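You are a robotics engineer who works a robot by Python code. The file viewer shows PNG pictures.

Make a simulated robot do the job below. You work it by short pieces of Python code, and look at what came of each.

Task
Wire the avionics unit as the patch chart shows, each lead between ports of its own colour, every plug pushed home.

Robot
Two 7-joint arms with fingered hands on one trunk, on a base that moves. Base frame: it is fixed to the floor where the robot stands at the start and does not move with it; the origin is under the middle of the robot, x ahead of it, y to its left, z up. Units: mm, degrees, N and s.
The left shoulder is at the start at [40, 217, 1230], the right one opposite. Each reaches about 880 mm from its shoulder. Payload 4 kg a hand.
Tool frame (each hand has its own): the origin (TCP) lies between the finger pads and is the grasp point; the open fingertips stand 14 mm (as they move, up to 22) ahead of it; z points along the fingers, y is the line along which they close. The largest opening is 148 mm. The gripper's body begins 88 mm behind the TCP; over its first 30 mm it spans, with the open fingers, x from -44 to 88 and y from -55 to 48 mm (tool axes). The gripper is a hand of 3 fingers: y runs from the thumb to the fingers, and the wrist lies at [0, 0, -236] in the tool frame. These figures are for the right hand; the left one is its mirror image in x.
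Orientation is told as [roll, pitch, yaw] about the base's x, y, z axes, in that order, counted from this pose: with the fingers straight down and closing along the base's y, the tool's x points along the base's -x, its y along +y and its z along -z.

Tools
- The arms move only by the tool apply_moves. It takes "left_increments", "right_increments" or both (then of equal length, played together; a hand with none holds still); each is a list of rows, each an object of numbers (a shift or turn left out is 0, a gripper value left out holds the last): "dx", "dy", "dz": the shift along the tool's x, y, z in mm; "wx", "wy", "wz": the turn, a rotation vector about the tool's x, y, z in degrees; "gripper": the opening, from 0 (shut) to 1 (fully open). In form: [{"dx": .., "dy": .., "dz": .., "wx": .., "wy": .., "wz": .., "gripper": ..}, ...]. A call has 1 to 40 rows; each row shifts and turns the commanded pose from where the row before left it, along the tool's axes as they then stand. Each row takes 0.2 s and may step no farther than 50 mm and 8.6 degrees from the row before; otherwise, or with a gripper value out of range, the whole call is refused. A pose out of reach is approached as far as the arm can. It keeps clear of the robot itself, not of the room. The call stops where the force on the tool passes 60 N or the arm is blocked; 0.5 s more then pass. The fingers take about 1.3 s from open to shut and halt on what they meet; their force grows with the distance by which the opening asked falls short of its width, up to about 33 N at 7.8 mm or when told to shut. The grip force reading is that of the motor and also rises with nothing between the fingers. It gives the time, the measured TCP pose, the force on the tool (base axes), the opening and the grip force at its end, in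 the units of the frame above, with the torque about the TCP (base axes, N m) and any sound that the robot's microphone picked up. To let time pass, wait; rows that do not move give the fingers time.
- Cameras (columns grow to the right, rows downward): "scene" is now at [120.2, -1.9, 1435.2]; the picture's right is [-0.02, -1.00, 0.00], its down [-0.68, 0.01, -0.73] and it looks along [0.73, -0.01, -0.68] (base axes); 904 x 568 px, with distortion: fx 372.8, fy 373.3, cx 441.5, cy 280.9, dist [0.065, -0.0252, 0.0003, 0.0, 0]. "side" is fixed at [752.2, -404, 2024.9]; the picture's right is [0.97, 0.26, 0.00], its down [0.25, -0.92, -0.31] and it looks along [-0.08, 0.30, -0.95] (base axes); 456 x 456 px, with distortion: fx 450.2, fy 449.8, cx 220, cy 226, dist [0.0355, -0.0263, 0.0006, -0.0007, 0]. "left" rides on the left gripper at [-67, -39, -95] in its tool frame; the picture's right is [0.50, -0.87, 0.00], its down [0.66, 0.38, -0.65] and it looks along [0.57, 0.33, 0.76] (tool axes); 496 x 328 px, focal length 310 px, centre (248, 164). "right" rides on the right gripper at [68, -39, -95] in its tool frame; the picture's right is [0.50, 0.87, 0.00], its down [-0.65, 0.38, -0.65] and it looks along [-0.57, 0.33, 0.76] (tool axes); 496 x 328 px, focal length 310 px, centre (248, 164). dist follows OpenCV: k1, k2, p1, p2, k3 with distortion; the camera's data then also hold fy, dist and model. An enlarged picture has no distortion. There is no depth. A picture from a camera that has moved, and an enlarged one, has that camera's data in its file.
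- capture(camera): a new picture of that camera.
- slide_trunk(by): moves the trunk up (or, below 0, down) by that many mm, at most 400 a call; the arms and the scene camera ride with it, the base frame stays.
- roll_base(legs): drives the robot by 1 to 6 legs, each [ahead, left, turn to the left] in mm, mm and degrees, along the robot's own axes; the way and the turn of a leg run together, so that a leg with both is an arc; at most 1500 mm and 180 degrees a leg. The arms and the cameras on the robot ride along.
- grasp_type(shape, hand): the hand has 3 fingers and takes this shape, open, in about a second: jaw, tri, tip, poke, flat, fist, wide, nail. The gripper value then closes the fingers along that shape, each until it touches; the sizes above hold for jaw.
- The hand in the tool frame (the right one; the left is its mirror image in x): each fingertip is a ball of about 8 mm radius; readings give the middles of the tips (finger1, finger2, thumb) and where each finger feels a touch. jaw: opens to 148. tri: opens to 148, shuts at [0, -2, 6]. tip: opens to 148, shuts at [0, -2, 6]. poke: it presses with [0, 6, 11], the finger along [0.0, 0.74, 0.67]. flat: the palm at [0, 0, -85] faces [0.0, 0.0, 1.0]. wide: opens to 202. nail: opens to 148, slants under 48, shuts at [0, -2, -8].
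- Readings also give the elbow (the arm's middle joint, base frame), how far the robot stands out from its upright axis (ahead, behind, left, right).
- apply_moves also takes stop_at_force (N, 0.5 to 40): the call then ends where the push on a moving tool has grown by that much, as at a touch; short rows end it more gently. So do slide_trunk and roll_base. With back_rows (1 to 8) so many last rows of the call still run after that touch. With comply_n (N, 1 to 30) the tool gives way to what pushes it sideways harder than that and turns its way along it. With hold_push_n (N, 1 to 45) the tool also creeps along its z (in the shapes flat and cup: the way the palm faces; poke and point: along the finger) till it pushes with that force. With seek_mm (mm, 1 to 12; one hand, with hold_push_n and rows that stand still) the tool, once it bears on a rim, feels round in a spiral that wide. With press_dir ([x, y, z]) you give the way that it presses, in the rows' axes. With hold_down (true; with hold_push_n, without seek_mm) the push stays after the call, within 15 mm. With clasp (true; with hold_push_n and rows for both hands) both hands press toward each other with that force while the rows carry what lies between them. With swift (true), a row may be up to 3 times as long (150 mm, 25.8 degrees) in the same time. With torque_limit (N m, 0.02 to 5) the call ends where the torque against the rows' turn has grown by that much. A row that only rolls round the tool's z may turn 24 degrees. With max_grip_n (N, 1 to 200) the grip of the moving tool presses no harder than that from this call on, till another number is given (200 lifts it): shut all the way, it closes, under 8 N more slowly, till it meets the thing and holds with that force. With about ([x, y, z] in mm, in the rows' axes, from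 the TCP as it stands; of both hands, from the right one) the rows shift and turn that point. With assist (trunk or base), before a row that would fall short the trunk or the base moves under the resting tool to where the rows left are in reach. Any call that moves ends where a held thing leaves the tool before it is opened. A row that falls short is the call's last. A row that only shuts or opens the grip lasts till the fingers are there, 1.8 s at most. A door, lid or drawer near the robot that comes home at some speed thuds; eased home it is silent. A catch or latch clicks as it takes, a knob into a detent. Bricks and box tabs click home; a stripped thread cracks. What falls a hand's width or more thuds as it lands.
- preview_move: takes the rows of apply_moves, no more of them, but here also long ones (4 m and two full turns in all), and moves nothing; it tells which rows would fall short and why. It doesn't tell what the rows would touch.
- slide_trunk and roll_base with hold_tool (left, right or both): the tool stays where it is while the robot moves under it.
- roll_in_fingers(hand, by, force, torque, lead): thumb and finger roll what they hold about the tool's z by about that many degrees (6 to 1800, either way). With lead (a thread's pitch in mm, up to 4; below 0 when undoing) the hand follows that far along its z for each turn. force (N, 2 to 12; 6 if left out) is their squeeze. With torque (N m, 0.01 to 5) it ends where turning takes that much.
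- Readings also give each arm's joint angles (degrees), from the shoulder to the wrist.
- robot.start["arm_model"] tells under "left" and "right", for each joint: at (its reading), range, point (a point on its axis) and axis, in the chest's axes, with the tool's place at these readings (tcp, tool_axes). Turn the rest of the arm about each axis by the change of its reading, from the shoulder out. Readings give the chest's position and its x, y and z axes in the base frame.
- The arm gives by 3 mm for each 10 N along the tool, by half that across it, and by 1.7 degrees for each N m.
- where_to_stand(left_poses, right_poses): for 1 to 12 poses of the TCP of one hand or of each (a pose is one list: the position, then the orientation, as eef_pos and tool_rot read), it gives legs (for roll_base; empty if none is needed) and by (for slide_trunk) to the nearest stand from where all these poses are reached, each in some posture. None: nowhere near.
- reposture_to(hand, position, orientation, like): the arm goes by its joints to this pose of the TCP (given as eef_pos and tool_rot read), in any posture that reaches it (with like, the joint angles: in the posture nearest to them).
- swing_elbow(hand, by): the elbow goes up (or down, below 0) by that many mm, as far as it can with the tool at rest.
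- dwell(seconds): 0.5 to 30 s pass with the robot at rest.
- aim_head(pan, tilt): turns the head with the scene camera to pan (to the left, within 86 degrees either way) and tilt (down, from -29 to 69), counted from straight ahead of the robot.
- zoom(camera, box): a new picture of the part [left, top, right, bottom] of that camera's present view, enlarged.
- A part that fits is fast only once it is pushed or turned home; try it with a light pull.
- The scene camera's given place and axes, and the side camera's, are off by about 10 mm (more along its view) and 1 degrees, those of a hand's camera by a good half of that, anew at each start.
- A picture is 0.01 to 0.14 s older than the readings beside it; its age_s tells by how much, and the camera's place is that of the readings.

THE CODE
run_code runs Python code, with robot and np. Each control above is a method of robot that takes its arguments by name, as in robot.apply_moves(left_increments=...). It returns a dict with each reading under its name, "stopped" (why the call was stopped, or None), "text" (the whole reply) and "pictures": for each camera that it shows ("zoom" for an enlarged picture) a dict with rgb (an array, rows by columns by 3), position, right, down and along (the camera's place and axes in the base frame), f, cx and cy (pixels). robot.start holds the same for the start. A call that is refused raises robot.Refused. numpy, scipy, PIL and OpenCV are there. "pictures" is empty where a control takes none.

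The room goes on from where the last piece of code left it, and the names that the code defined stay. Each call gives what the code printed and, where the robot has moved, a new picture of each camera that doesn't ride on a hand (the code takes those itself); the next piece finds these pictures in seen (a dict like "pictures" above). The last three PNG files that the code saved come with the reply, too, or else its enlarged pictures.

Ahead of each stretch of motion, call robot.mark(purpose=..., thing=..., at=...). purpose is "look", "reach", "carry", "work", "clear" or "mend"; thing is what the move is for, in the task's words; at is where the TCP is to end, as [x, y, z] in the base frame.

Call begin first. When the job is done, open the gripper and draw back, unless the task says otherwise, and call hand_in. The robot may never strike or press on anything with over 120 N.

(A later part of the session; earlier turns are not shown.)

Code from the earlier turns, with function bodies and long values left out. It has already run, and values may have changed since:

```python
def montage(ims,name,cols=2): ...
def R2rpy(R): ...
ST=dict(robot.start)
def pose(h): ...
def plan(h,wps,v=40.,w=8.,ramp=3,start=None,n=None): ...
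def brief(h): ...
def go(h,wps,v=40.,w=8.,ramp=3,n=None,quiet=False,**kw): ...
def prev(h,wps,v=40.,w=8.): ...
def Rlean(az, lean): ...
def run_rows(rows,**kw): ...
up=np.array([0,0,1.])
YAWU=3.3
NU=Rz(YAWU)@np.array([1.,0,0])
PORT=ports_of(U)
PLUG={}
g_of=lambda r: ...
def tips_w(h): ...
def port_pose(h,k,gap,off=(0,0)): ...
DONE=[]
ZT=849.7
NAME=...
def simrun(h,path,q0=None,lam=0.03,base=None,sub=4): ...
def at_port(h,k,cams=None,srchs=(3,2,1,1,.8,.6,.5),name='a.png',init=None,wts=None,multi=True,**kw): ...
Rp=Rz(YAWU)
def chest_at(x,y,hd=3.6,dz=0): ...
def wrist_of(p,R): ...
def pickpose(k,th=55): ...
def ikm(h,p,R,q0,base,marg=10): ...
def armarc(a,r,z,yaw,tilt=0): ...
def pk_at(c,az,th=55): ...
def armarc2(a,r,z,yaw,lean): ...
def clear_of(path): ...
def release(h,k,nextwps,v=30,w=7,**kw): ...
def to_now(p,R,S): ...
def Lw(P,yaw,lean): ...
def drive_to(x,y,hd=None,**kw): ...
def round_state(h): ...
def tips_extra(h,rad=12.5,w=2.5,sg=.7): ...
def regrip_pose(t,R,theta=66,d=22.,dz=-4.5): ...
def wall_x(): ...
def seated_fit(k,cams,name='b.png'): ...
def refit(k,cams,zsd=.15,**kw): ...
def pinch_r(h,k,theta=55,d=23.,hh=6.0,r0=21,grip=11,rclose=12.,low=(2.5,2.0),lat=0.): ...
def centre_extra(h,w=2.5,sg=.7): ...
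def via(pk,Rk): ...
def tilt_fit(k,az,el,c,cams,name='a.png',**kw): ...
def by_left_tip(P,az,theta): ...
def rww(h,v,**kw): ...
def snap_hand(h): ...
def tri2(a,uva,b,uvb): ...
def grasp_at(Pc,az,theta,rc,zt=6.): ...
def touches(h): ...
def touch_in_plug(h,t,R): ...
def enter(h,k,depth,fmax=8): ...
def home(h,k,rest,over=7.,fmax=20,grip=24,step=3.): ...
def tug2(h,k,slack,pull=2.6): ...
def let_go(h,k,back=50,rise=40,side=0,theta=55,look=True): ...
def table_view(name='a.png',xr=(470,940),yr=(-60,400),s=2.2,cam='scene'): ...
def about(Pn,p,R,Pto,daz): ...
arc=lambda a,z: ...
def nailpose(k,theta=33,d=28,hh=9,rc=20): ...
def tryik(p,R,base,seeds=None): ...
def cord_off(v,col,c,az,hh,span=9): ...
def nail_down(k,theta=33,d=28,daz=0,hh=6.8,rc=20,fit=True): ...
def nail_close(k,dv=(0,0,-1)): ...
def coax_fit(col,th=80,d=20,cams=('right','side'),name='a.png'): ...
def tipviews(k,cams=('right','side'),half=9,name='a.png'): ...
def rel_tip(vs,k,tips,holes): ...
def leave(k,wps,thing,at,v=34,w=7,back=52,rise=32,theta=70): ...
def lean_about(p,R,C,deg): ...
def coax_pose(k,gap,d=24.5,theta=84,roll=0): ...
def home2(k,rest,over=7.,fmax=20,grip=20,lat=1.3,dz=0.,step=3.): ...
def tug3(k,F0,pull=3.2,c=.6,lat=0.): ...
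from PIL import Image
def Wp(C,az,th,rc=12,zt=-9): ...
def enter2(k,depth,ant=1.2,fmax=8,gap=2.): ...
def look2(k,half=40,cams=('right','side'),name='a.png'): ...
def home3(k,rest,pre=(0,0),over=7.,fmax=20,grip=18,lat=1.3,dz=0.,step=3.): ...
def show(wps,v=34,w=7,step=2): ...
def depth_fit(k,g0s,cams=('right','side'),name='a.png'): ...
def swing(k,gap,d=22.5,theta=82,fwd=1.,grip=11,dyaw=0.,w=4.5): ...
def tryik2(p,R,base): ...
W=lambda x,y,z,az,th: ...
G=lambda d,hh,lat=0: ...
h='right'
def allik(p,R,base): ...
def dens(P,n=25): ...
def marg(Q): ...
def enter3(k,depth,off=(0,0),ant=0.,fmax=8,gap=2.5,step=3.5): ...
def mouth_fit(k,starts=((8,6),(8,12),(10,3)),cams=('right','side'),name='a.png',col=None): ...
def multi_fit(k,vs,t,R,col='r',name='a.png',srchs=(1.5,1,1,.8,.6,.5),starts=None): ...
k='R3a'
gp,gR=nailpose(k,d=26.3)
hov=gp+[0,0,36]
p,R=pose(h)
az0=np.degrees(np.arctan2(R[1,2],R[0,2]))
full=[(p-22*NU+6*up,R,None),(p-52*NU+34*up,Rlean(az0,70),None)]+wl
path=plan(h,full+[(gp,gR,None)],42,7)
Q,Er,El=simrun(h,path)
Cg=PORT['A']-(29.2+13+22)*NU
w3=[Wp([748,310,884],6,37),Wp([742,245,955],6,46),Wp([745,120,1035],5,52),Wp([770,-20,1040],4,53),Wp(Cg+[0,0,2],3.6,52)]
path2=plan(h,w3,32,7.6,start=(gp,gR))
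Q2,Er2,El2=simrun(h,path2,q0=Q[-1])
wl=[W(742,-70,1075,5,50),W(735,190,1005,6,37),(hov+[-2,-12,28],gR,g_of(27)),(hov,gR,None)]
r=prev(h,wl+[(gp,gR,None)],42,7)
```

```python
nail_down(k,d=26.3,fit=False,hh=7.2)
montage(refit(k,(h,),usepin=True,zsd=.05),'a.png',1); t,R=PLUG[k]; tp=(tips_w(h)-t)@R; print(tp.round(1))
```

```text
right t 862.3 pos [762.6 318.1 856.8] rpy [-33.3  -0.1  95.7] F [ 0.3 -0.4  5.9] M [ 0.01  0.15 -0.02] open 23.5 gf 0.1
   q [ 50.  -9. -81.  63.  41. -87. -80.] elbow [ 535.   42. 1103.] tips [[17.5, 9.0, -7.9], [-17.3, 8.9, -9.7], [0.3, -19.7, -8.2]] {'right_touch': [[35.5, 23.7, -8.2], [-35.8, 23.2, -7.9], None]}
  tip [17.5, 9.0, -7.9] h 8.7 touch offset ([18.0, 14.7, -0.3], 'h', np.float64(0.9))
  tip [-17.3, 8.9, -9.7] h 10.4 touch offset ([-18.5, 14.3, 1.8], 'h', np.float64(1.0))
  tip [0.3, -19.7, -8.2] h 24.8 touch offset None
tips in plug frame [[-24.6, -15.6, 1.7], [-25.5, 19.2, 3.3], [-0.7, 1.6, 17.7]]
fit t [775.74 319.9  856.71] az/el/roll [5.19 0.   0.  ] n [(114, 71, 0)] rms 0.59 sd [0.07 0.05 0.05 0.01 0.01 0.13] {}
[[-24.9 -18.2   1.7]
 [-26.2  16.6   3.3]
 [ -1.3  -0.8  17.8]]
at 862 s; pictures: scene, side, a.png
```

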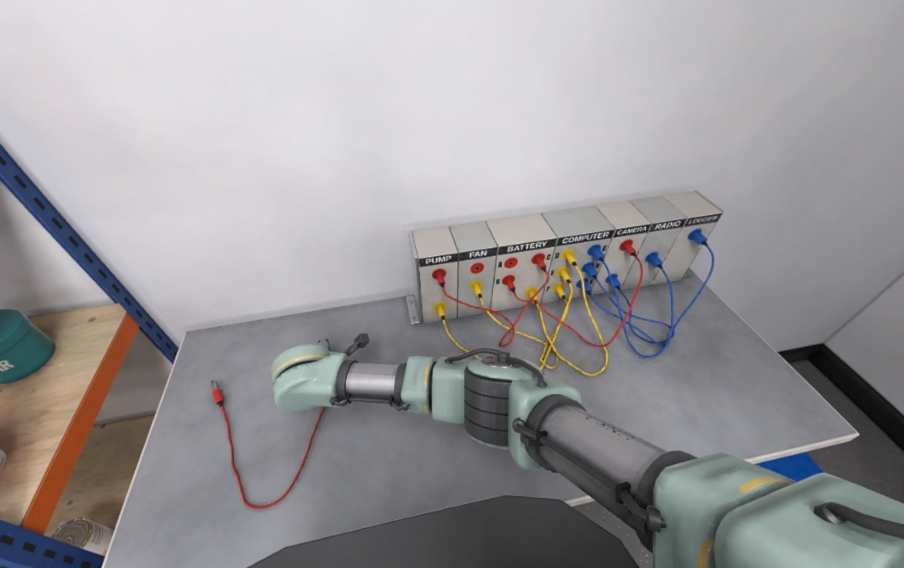

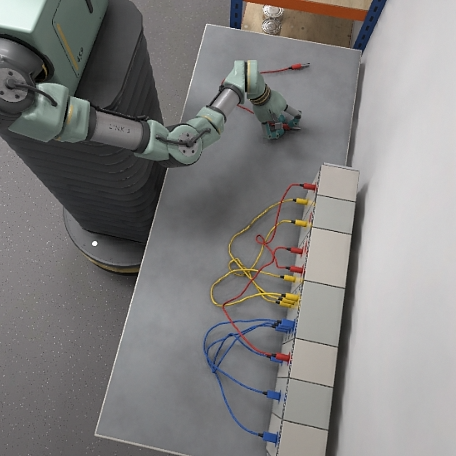

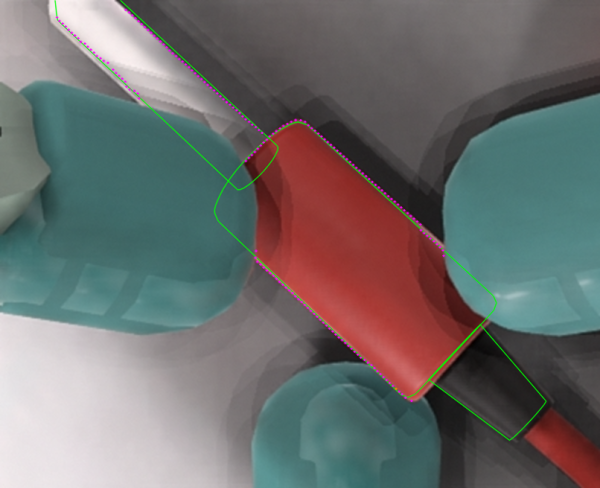

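```python
dv=R@np.array([-.6,.2,0.3])
nail_close(k,dv=tuple(dv))
Cg=PORT['A']-(29.2+13+22)*NU
w3=[Wp([749,314,884],5,37),Wp([742,250,955],-2,45),Wp([745,125,1036],-6,50),Wp([770,-15,1042],0,52),Wp(Cg+[0,0,3],3.6,52)]
r=prev(h,w3,32,7.6); show(w3,32,7.6,4)
r=robot.capture(camera='right'); im=Image.fromarray(r['pictures']['right']['rgb']); im.resize((992,656),Image.LANCZOS).save('a.png')
```

```text
right t 863.6 pos [760.9 318.2 855.6] rpy [-33.2   0.1  95.5] F [-0.4 -0.3  2.7] M [-0.03 -0.02  0.  ] open 16.2 gf 16.1
   q [ 50.  -9. -82.  63.  41. -87. -80.] elbow [ 532.   43. 1105.] tips [[12.7, 4.6, -9.9], [-12.9, 4.8, -9.4], [0.3, -10.2, -14.0]] {'right_touch': [[5.5, 6.0, -3.5], [-5.6, 6.5, -4.1], [0.5, -2.9, -8.1]]}
  tip [12.7, 4.6, -9.9] h 11.7 touch offset ([-7.2, 1.4, 6.4], 'h', np.float64(5.6))
  tip [-12.9, 4.8, -9.4] h 11.1 touch offset ([7.3, 1.7, 5.3], 'h', np.float64(5.8))
  tip [0.3, -10.2, -14.0] h 23.2 touch offset ([0.2, 7.3, 5.9], 'h', np.float64(14.3))
touch in plug frame [[-21.8, -5.9, -1.5], [-22.6, 5.2, -1.3], [-16.9, -0.8, 7.3]]
19 rows: every row is in reach
right fingertips at the last pose, as now bent (base frame): [[816.0, -88.0, 1003.0], [814.0, -62.0, 1003.0], [821.0, -75.0, 1017.0]]
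[ 50.  -9. -81.  63.  41. -87. -79.] 0.0 [ 532.   47. 1104.]
[  47.   -0.  -75.   90.   39. -114.  -64.] 0.0 [ 531.  -10. 1086.]
[  44.   10.  -65.  111.   47. -134.  -61.] 0.0 [ 525.  -75. 1078.]
[  45.   31.  -62.  123.   47. -119.  -69.] 0.0 [ 509. -206. 1110.]
[ 46.  49. -63. 115.  38. -81. -90.] 0.0 [ 468. -300. 1159.]
[ 46.  50. -64. 111.  36. -73. -94.] 0.0
at 864 s; pictures: scene, side, a.png
```

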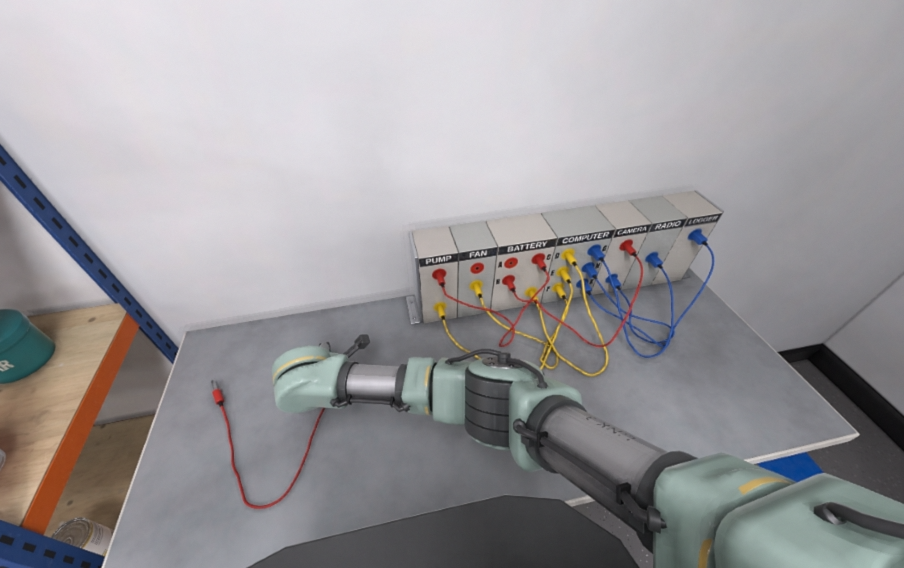

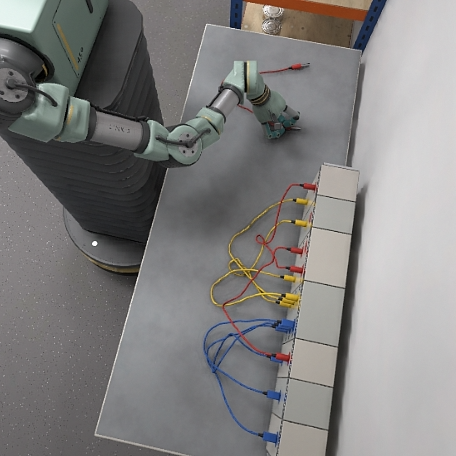

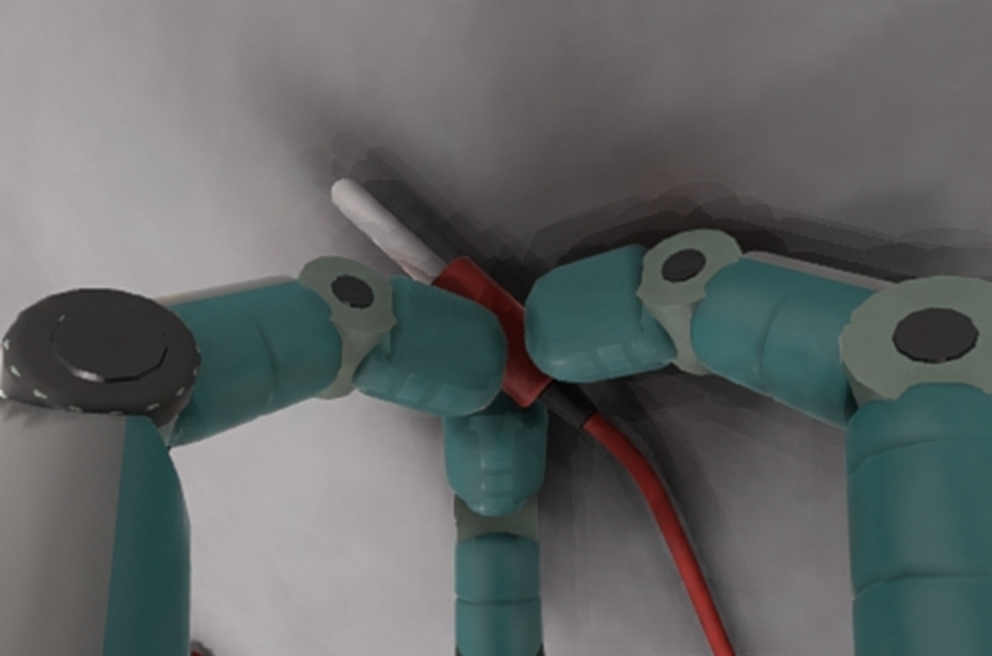

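```python
robot.mark(purpose='mend',thing='lower grip on the red plug',at=(pose(h)[0]+[1,0,-1.5]).round().tolist())
run_rows({h:[dict(dx=0.,gripper=g_of(19)),rww(h,R@np.array([.8,0,-.8])),dict(dx=0.)]}); brief(h); touches(h)
montage(refit(k,(h,),usepin=True,zsd=.05),'a.png',1); t,R=PLUG[k]; tp=(tips_w(h)-t)@R; print(tp.round(1))
```

```text
right t 864.8 pos [761.7 319.5 854.9] rpy [-33.1   0.1  95.5] F [-0.2  0.3  4.1] M [-0.03  0.08  0.  ] open 21.0 gf 0.0
   q [ 50.  -9. -82.  62.  41. -87. -80.] elbow [ 536.   46. 1105.] tips [[15.3, 5.3, -9.6], [-15.2, 5.8, -11.4], [-0.1, -13.8, -13.9]] {'right_touch': [[32.9, 21.6, -9.0], [-33.2, 21.9, -8.1], None]}
  tip [15.3, 5.3, -9.6] h 10.4 touch offset ([17.6, 16.3, 0.6], 'h', np.float64(1.0))
  tip [-15.2, 5.8, -11.4] h 11.6 touch offset ([-18.0, 16.1, 3.3], 'h', np.float64(-0.0))
  tip [-0.1, -13.8, -13.9] h 24.4 touch offset None
fit t [776.42 321.2  856.71] az/el/roll [5.2 0.  0. ] n [(85, 78, 3)] rms 0.53 sd [0.06 0.05 0.05 0.01 0.01 0.11] {}
[[-24.4 -15.7   3.4]
 [-26.   14.8   4.5]
 [-10.8  -0.2  17.4]]
at 865 s; pictures: scene, side, a.png
```

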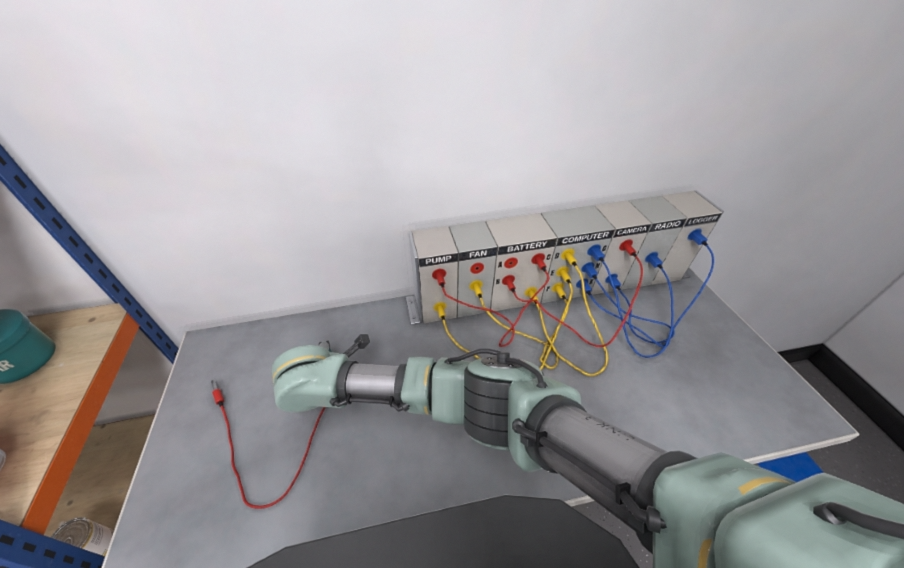

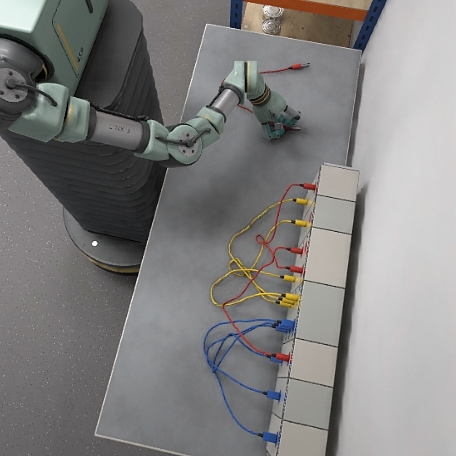

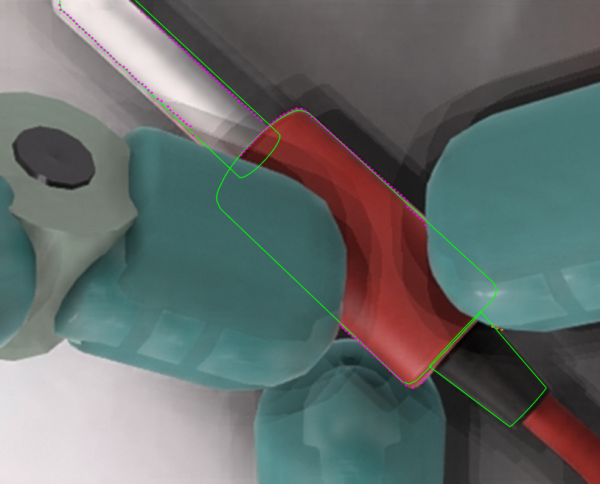

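```python
run_rows({h:[rww(h,[0,0,3],gripper=g_of(24)),rww(h,[0,0,3]),dict(dx=0.,gripper=g_of(20)),dict(dx=0.),dict(dx=0.)]}); brief(h)
t,R=PLUG[k]; gp,gR=nailpose(k,d=26.5,hh=7.0)
go(h,[(gp,gR,None)],v=3,w=2,ramp=1); touches(h)
montage(refit(k,(h,),usepin=True,zsd=.05),'a.png',1); t,R=PLUG[k]; tp=(tips_w(h)-t)@R; print(tp.round(1))
```

```text
right t 867.6 pos [762.1 318.5 860.6] rpy [-33.1   0.1  95.5] F [-0.3  0.4 -0.6] M [-0.03  0.01  0.01] open 24.1 gf 0.1
   q [ 50.  -9. -81.  64.  42. -88. -80.] elbow [ 535.   44. 1103.] tips [[16.6, 10.6, -7.8], [-17.9, 9.5, -7.1], [0.1, -19.4, -7.7]] {}
right t 868.6 pos [764.  319.7 857.1] rpy [-32.7  -0.1  95.3] F [-1.3 -0.8  4.6] M [-0.03  0.1   0.02] open 24.1 gf 0.1
   q [ 50. -10. -81.  62.  42. -87. -80.] elbow [ 532.   49. 1105.] tips [[18.3, 9.0, -9.3], [-17.1, 10.0, -9.5], [0.1, -19.4, -7.7]] {'right_touch': [[35.0, 25.5, -8.3], [-35.2, 24.7, -7.6], None]}
  tip [18.3, 9.0, -9.3] h 10.3 touch offset ([16.7, 16.5, 1.0], 'h', np.float64(0.5))
  tip [-17.1, 10.0, -9.5] h 10.0 touch offset ([-18.1, 14.7, 1.9], 'h', np.float64(0.5))
  tip [0.1, -19.4, -7.7] h 24.4 touch offset None
fit t [775.56 321.13 856.73] az/el/roll [5.95 0.   0.  ] n [(120, 70, 10)] rms 0.52 sd [0.06 0.05 0.05 0.01 0.01 0.1 ] {}
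[[-24.5 -18.4   3.3]
 [-25.   17.    3. ]
 [  0.5  -0.5  17.3]]
at 869 s; pictures: scene, side, a.png
```

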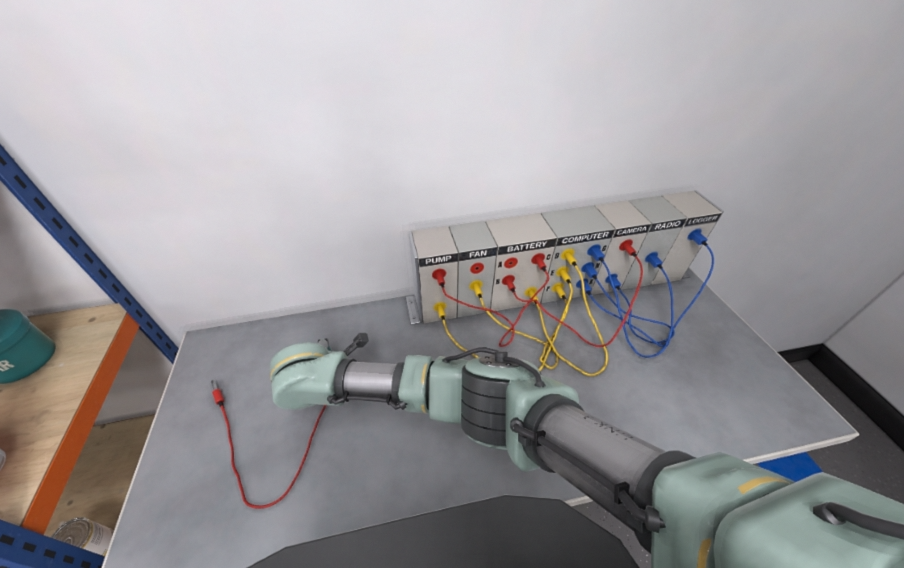

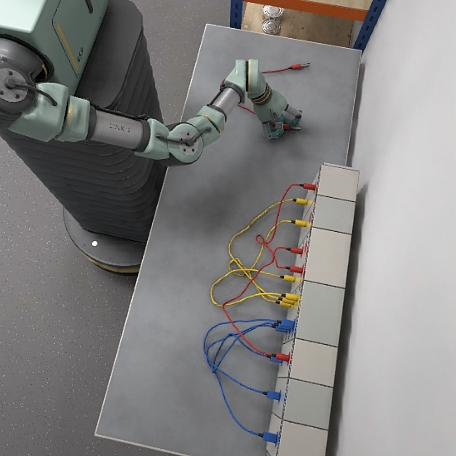

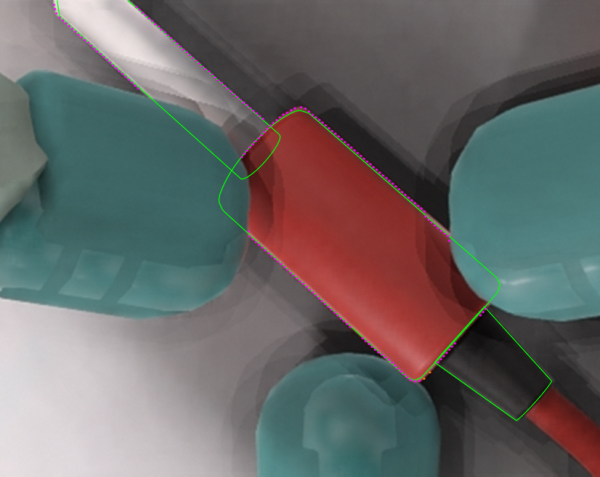

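```python
dv=R@np.array([-.6,.2,-0.6])
nail_close(k,dv=tuple(dv))
r=robot.capture(camera='right'); im=Image.fromarray(r['pictures']['right']['rgb']); im.resize((992,656),Image.LANCZOS).save('a.png')
```

```text
right t 870.4 pos [761.2 320.1 856.2] rpy [-32.8  -0.1  95.3] F [-1.1 -0.2  4.4] M [-0.05  0.04  0.01] open 16.6 gf 15.5
   q [ 50. -10. -81.  61.  42. -87. -80.] elbow [ 532.   48. 1108.] tips [[12.1, 5.9, -10.1], [-13.4, 5.9, -10.0], [0.5, -10.9, -12.4]] {'right_touch': [[7.7, 6.6, -2.9], [-6.4, 7.6, -3.6], [1.8, -4.3, -6.0]]}
  tip [12.1, 5.9, -10.1] h 11.8 touch offset ([-4.4, 0.7, 7.2], 'h', np.float64(5.3))
  tip [-13.4, 5.9, -10.0] h 11.7 touch offset ([7.0, 1.7, 6.4], 'h', np.float64(5.4))
  tip [0.5, -10.9, -12.4] h 22.8 touch offset ([1.3, 6.6, 6.4], 'h', np.float64(13.9))
touch in plug frame [[-21.6, -7.2, -1.7], [-22.7, 7.0, -1.6], [-14.0, -1.4, 6.8]]
at 870 s; pictures: scene, side, a.png
```

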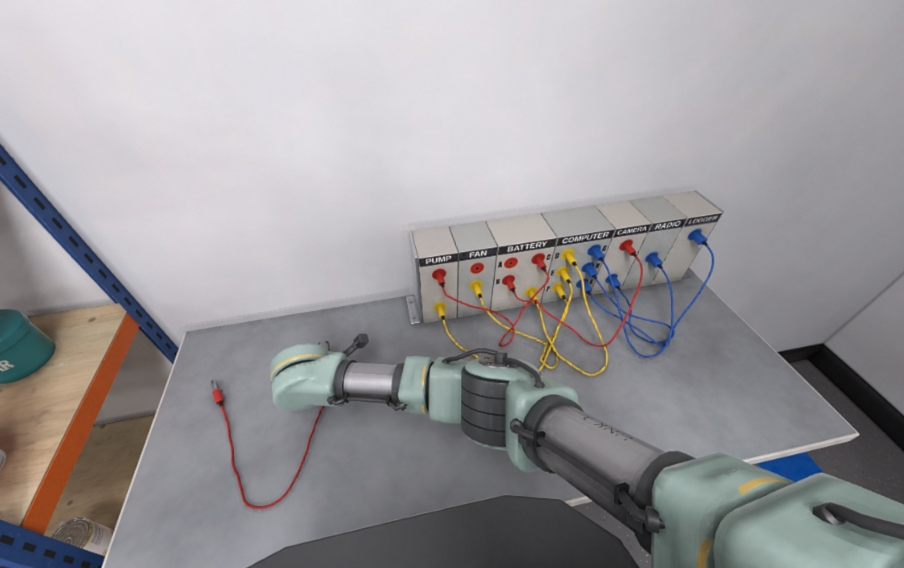

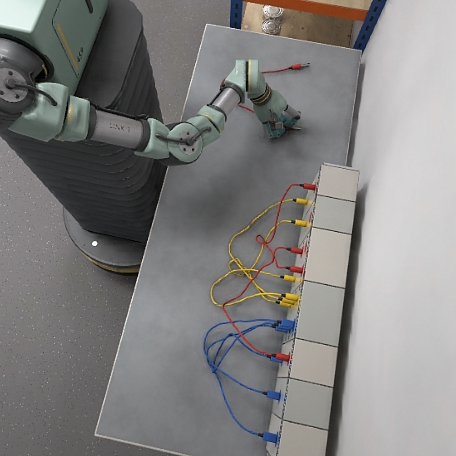

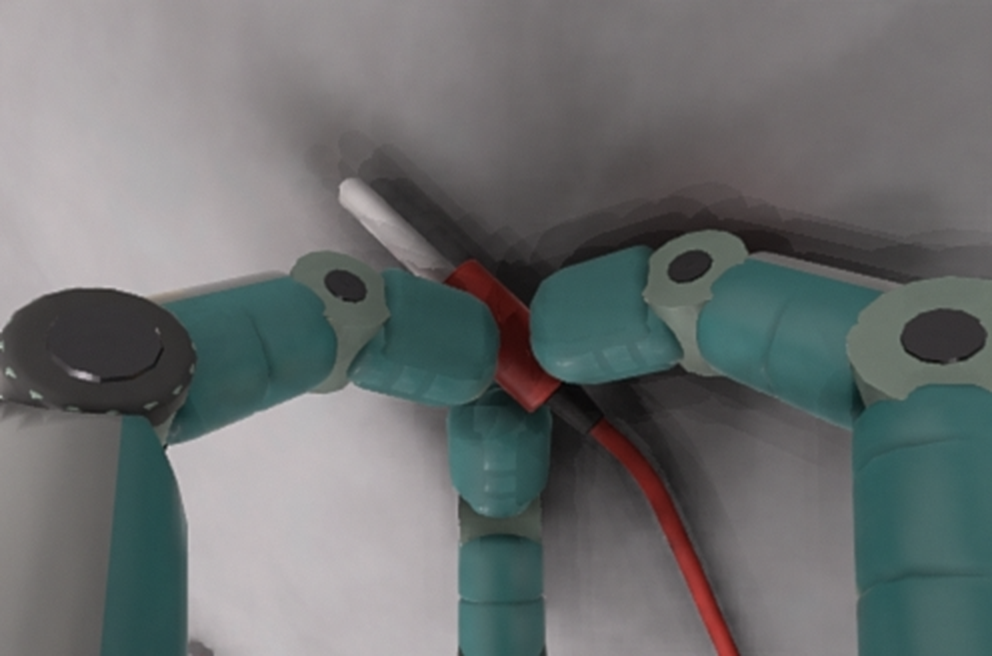

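```python
k='A'
w3=[Wp([749,314,884],5,37),Wp([740,245,945],-2,45),Wp([738,120,1015],-7,50),Wp([765,-15,1032],-1,51),Wp(Cg+[0,0,3],3.6,51)]
r=prev(h,w3,34,7.6)
if 'every row is in reach' in r:
    robot.mark(purpose='carry',thing='red plug to BATTERY A',at=w3[-1][0].round().tolist())
    go(h,w3,v=34,w=7.6,ramp=3,max_grip_n=14); touches(h)
    t,R=coax_fit('r',th=48,d=18,cams=('right','side'),name=None)
    t,R,vs=at_port(h,k)
```

```text
17 rows: every row is in reach
right fingertips at the last pose, as now bent (base frame): [[814.0, -88.0, 1001.0], [813.0, -62.0, 1001.0], [823.0, -75.0, 1015.0]]
right t 874.8 pos [825.2 -75.1 999.2] rpy [-51.3   0.   93.4] F [ 0.  -0.1  0. ] M [-0.01 -0.01  0.02] open 15.7 gf 13.8
   q [ 47.  50. -66. 111.  37. -74. -93.] elbow [ 471. -310. 1164.] tips [[13.1, 6.9, -9.5], [-11.0, 6.7, -11.4], [0.3, -13.0, -9.6]] {'right_touch': [[5.9, 8.0, -5.1], [-6.1, 8.0, -7.0], [0.9, -7.3, -2.9]]}
  tip [13.1, 6.9, -9.5] h 150.1 touch offset ([-7.2, 1.1, 4.4], 'h', np.float64(146.4))
  tip [-11.0, 6.7, -11.4] h 151.4 touch offset ([4.9, 1.3, 4.4], 'h', np.float64(147.6))
  tip [0.3, -13.0, -9.6] h 165.6 touch offset ([0.6, 5.7, 6.7], 'h', np.float64(157.0))
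fit t [ 837.05  -74.2  1002.6 ] az/el/roll [ 3.1 10.1  0. ] n [(81, 100, 29), (53, 85, 29)] scores [249, 251, 254, 251, 251]
tips in plug frame [[-23.7, -13.4, 1.3], [-24.9, 10.7, 2.9], [-8.8, -0.6, 14.5]] theta 41.2
axis in tool [ 0.006 -0.752  0.659] front in tool [ -0.2 -10.1   7.1]
right [('A', 0.9)] [-0.25  0.07 -0.03 -0.   -0.01 -0.  ]
side [('A', 0.5), ('FANr', 0.51)] [ 0.    0.01 -0.01 -0.    0.    0.  ]
fit t [ 836.87  -74.34 1003.21] az/el/roll [ 3.3  9.8 -0. ] n [(80, 100, 27), (49, 67, 29)] scores [276, 276, 277, 277, 273]
tips in plug frame [[-23.6, -13.2, 0.6], [-24.8, 10.9, 2.2], [-8.8, -0.4, 13.8]] theta 41.5
A tip (gap,left,up) [12.08 -2.06  7.74] yaw/pitch/roll [-0.4  9.8 -0. ]
at 875 s; pictures: scene, side, a.png
```

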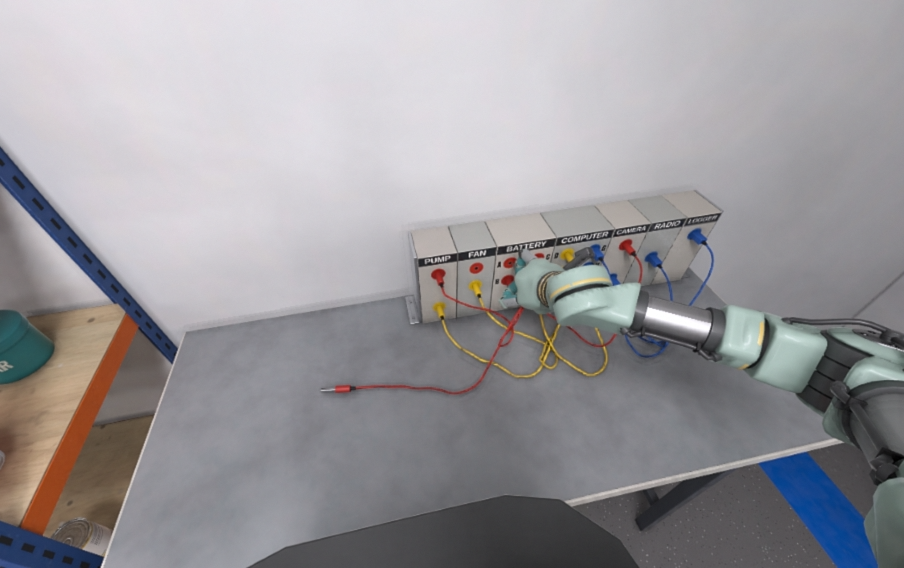

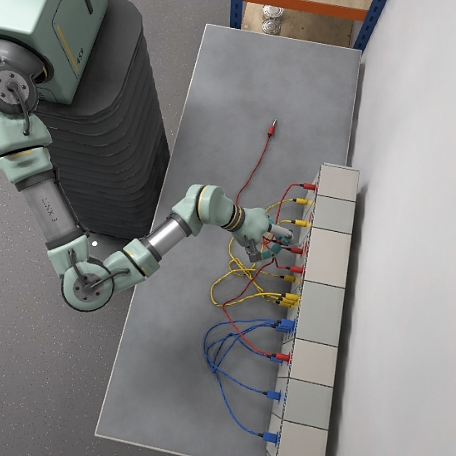

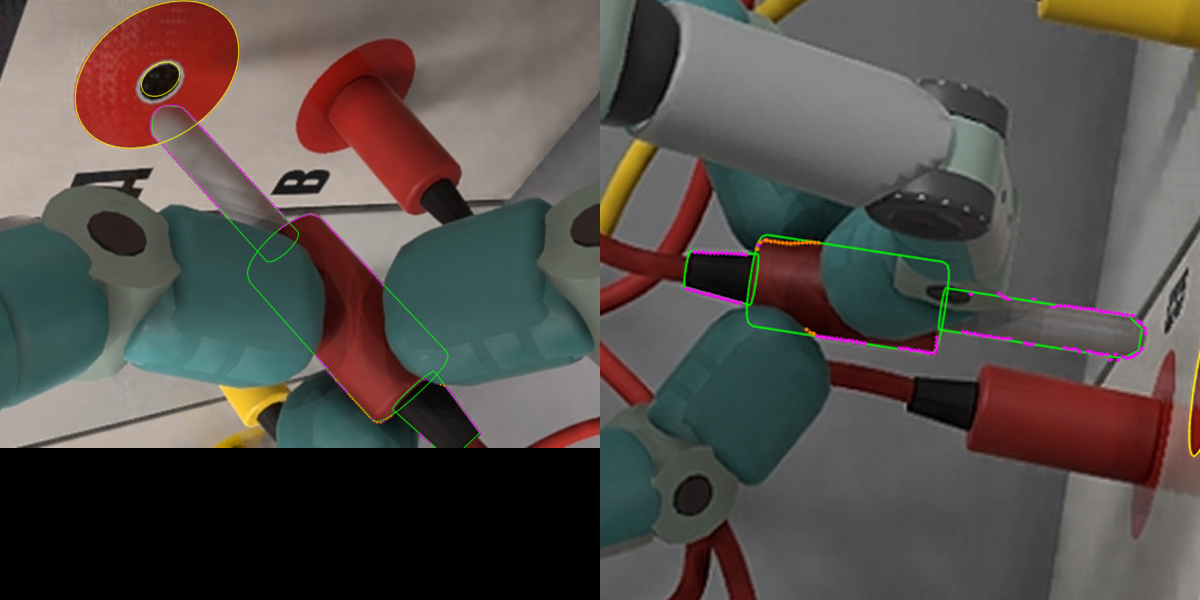

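```python
pp,RR=port_pose(h,k,5); C=pp+RR@np.array([0,0,-4.]); pp,RR=lean_about(pp,RR,C,.7); print(pp.round(1),R2rpy(RR).round(1))
t_=prev(h,[(pp,RR,None),(pp+17*NU,RR,None),(pp+14*NU,Rlean(YAWU,81),None),(pp+36*NU,Rlean(YAWU,81),None)],8,4)
if 'every row is in reach' in t_:
    go(h,[(pp,RR,None)],v=8,w=4,ramp=2); touches(h)
    t,R,vs=at_port(h,k,srchs=(2,1,1,.8,.6,.5))
```

```text
[831.2 -72.9 998.5] [-42.2   0.   93.8]
20 rows: every row is in reach
right fingertips at the last pose, as now bent (base frame): [[857.0, -84.0, 993.0], [854.0, -59.0, 993.0], [859.0, -71.0, 1013.0]]
right t 876.2 pos [830.3 -73.6 997.1] rpy [-42.1   0.   93.7] F [-0.4 -0.7 -1. ] M [ 0.01 -0.01 -0.03] open 15.7 gf 14.2
   q [ 53.  49. -68. 107.  52. -78. -98.] elbow [ 491. -300. 1182.] tips [[13.1, 6.9, -9.5], [-11.0, 6.7, -11.4], [0.3, -13.0, -9.6]] {'right_touch': [[5.8, 7.7, -6.1], [-6.6, 8.6, -6.6], [0.7, -8.2, -3.1]]}
  tip [13.1, 6.9, -9.5] h 149.8 touch offset ([-7.3, 0.8, 3.4], 'h', np.float64(146.8))
  tip [-11.0, 6.7, -11.4] h 151.4 touch offset ([4.4, 1.9, 4.8], 'h', np.float64(146.5))
  tip [0.3, -13.0, -9.6] h 163.2 touch offset ([0.4, 4.8, 6.5], 'h', np.float64(155.2))
right [('A', 0.94)] [-0.31 -0.09 -0.09  0.01 -0.02 -0.  ]
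side [('A', 0.47), ('FANr', 0.53)] [ 0.  0. -0. -0.  0.  0.]
fit t [842.58 -72.16 999.2 ] az/el/roll [ 3.6  0.8 -0. ] n [(81, 99, 30), (51, 73, 43)] scores [302, 303, 302, 302, 303]
tips in plug frame [[-23.8, -13.8, 0.7], [-25.0, 10.3, 2.2], [-8.9, -1.0, 13.9]] theta 41.3
A tip (gap,left,up) [ 5.81 -0.09 -0.83] yaw/pitch/roll [-0.1  0.8 -0. ]
at 876 s; pictures: scene, side, a.png
```

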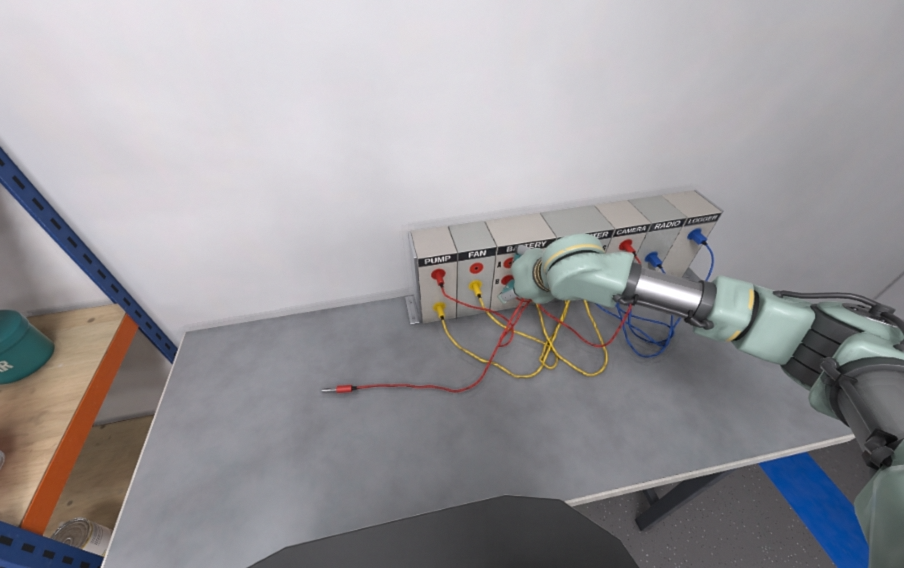

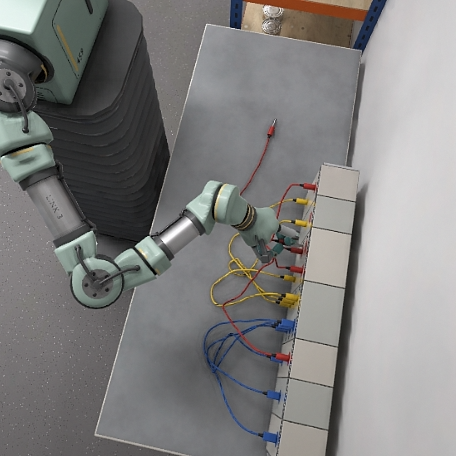

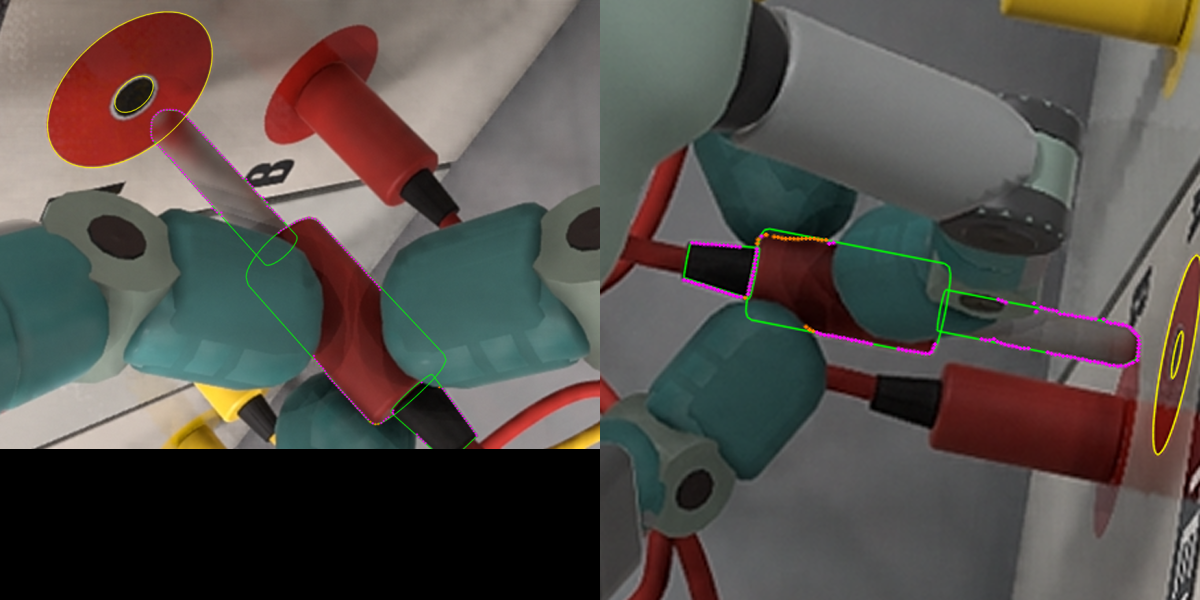

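```python
ok,dep=enter3(k,14.5,gap=3.5); brief(h); touches(h)
t,R=mouth_fit(k,starts=((12,0),(14,1),(10,2),(16,0))); print('tips rel port',((tips_w(h)-PORT[k])@Rp).round(1).tolist())
```

```text
correction [2.3 0.  1.4] 0.8 1
entered: depth [13.6  1.   0.9] of 14.5 F [-2.4 -0.3 -0.3]
right t 878.2 pos [849.6 -71.3 999.4] rpy [-41.2   0.   94.2] F [-2.4 -0.5 -0.3] M [ 0.01  0.02 -0.02] open 16.5 gf 13.9
   q [  56.   47.  -68.  102.   55.  -77. -102.] elbow [ 505. -292. 1184.] tips [[13.1, 6.9, -9.5], [-12.9, 5.9, -11.0], [0.1, -10.5, -13.7]] {'right_touch': [[5.6, 7.7, -6.2], [-5.8, 8.2, -7.6], [0.7, -5.2, -6.1]]}
  tip [13.1, 6.9, -9.5] h 152.3 touch offset ([-7.5, 0.8, 3.3], 'h', np.float64(149.3))
  tip [-12.9, 5.9, -11.0] h 154.1 touch offset ([7.1, 2.3, 3.4], 'h', np.float64(150.0))
  tip [0.1, -10.5, -13.7] h 166.9 touch offset ([0.6, 5.3, 7.6], 'h', np.float64(157.7))
12 0 131 depth 13.5 [-1.7 -0.2 -0. ]
14 1 131 depth 13.4 [-1.7 -0.2  0. ]
10 2 138 depth 13.4 [-1.8 -0.1  0. ]
16 0 122 depth 13.7 [-1.6 -0.4 -0. ]
tips in plug frame [[-23.1, -14.1, 1.4], [-24.3, 11.8, 3.2], [-13.3, -0.7, 16.1]]
touch in plug frame [[-21.8, -6.6, -1.6], [-23.5, 4.7, -0.9], [-12.2, -1.3, 6.9]]
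tips rel port [[-39.3, -12.9, 1.5], [-39.8, 13.1, 3.3], [-29.1, 0.2, 16.2]]
at 878 s; pictures: scene, side, a.png
```

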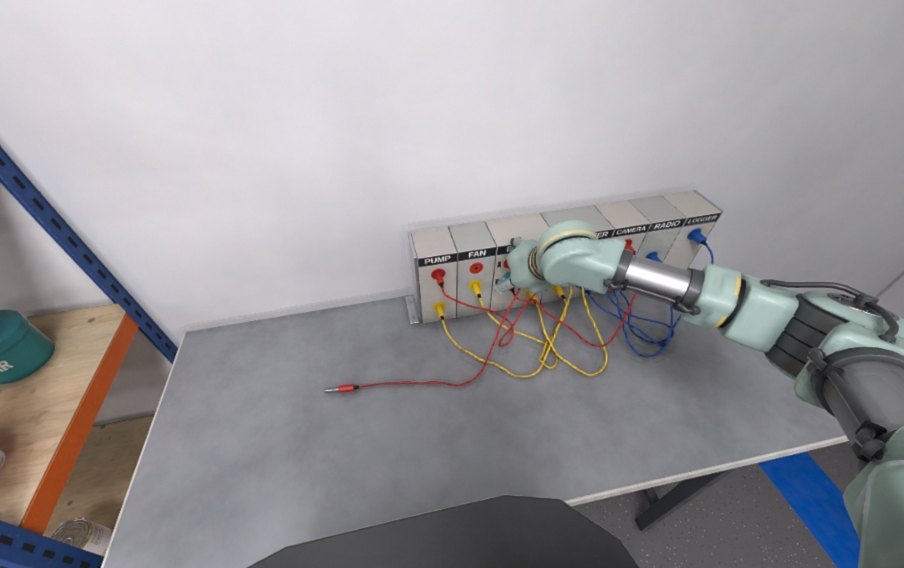

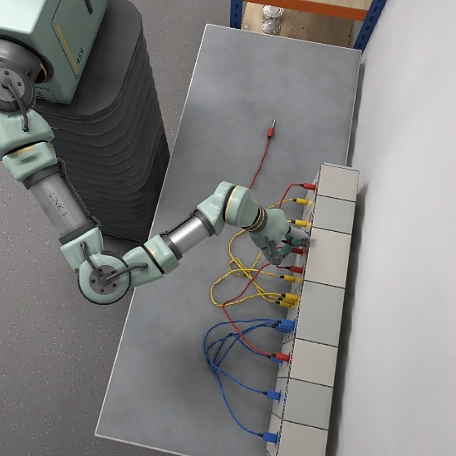

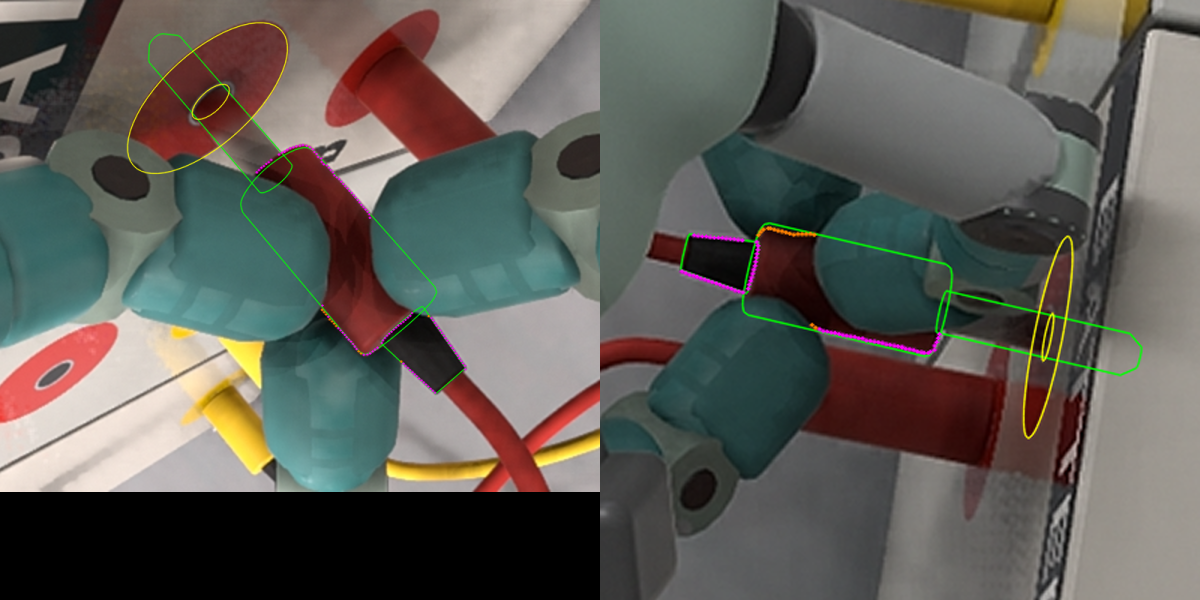

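```python
def lean_now(): return np.degrees(np.arccos(-pose(h)[1][2,2]))
for i in range(3):
    swing(k,15.8,d=20.,fwd=1.,w=5.)
    if lean_now()>79 or sum(c is not None for c in ST.get(h+'_touch') or [])<3: break
t,R=mouth_fit(k,starts=((14,0),(16,1),(12,0)))
```

```text
right t 880.6 pos [848.8 -71.2 999.5] rpy [-81.8   0.2  93.6] F [-0.3  1.3  0.2] M [-0.02 -0.01  0.03] open 15.4 gf 11.0
   q [ 28.  44. -58. 101. -24. -54. -73.] elbow [ 425. -282. 1090.] tips [[13.5, 5.0, -11.0], [-12.6, 4.3, -11.6], [0.2, -10.3, -11.2]] {'right_touch': [[6.9, 4.2, -8.6], [-6.9, 4.9, -6.6], [0.1, -4.3, -10.0]]}
  tip [13.5, 5.0, -11.0] h 146.5 touch offset ([-6.6, -0.8, 2.4], 'h', np.float64(146.9))
  tip [-12.6, 4.3, -11.6] h 147.2 touch offset ([5.7, 0.6, 5.0], 'h', np.float64(145.9))
  tip [0.2, -10.3, -11.2] h 161.6 touch offset ([-0.1, 6.0, 1.2], 'h', np.float64(155.5))
tips rel port [[-40.4, -13.0, -4.3], [-40.8, 13.1, -3.6], [-38.4, 0.4, 10.8]] F [-0.2  1.3  0.2]
14 0 146 depth 14.9 [-1.1  2.9  0. ]
16 1 146 depth 14.9 [-1.1  2.9  0. ]
12 0 146 depth 14.9 [-1.1  2.9  0. ]
tips in plug frame [[-26.0, -13.8, -2.3], [-26.9, 12.2, -1.6], [-23.5, -0.4, 12.7]]
touch in plug frame [[-23.6, -7.2, -2.0], [-22.0, 6.6, -3.1], [-23.5, -0.4, 6.6]]
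at 881 s; pictures: scene, side, a.png
```

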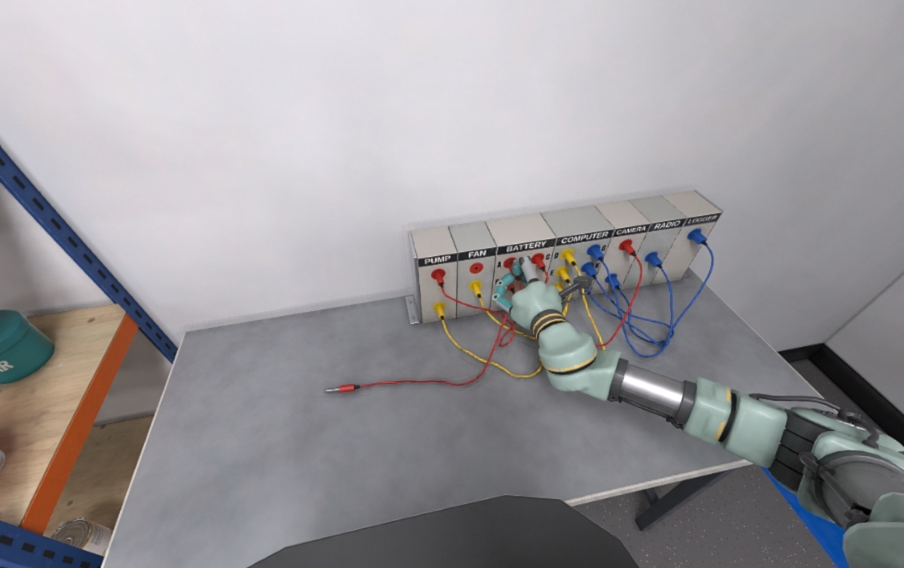

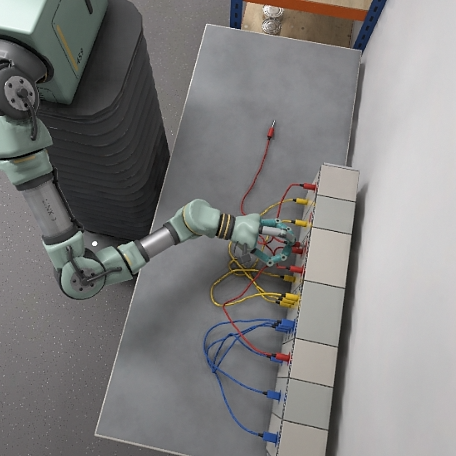

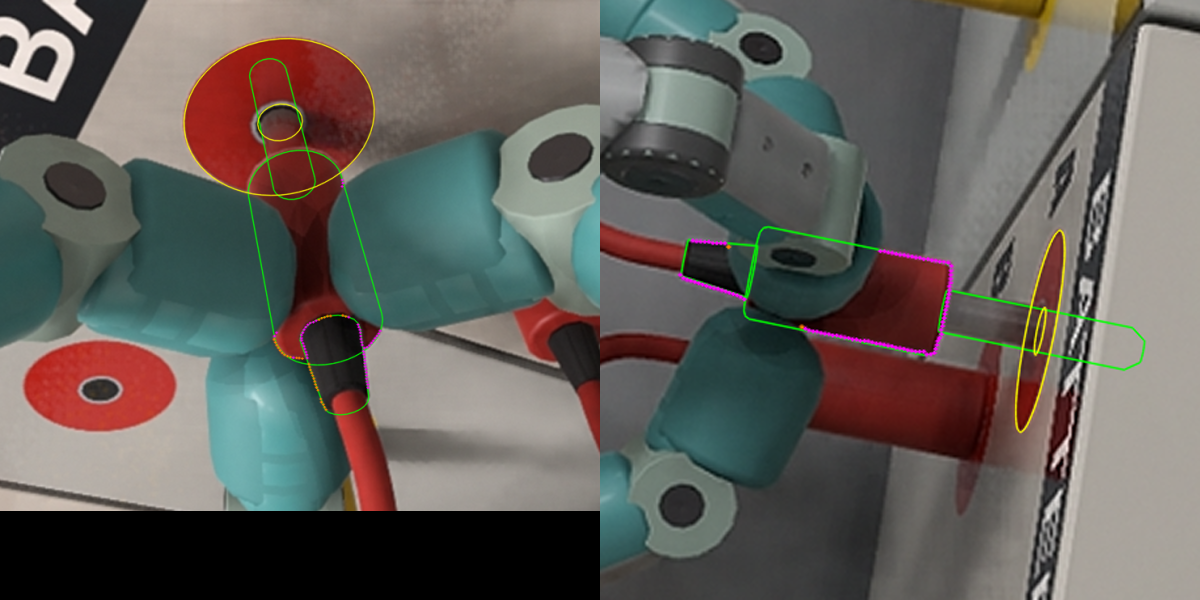

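```python
robot.mark(purpose='work',thing='push the plug home in '+NAME[k],at=(pose(h)[0]+16*NU).round().tolist())
ok,F=home3(k,14.3,pre=(-.3,.8),lat=1.4,step=3.3,grip=24,over=12.,fmax=18); print(ok)
if ok: tug3(k,F[0],pull=4.5,lat=1.4,c=.6)
t,R,vs=seated_fit(k,('side',),name='b.png')
```

```text
STOP: stopped in row 9 (right hand): the force on the tool changed by as much as was asked; the commanded pose now lies on the row's line, as far along as the tool got ['heard: snap', "stopped in row 9 (right hand): the force on the tool changed by as much as was asked; the commanded pose now lies on the row's line, as far along as the tool got"]
pushed: adv [15.2 -0.2  3. ] of 14.3 F [-6.9 -1.   2.2] gf 23.7 tips rel port [[-23.9, -12.5, -1.4], [-24.7, 11.6, -2.4], [-23.2, 0.8, 13.2]]
True
pull: moved [-2.2  0.9 -0.4] F [2.2 2.2 2.5]
A front of the body off the face by -0.0
at 884 s; pictures: scene, side, b.png
```

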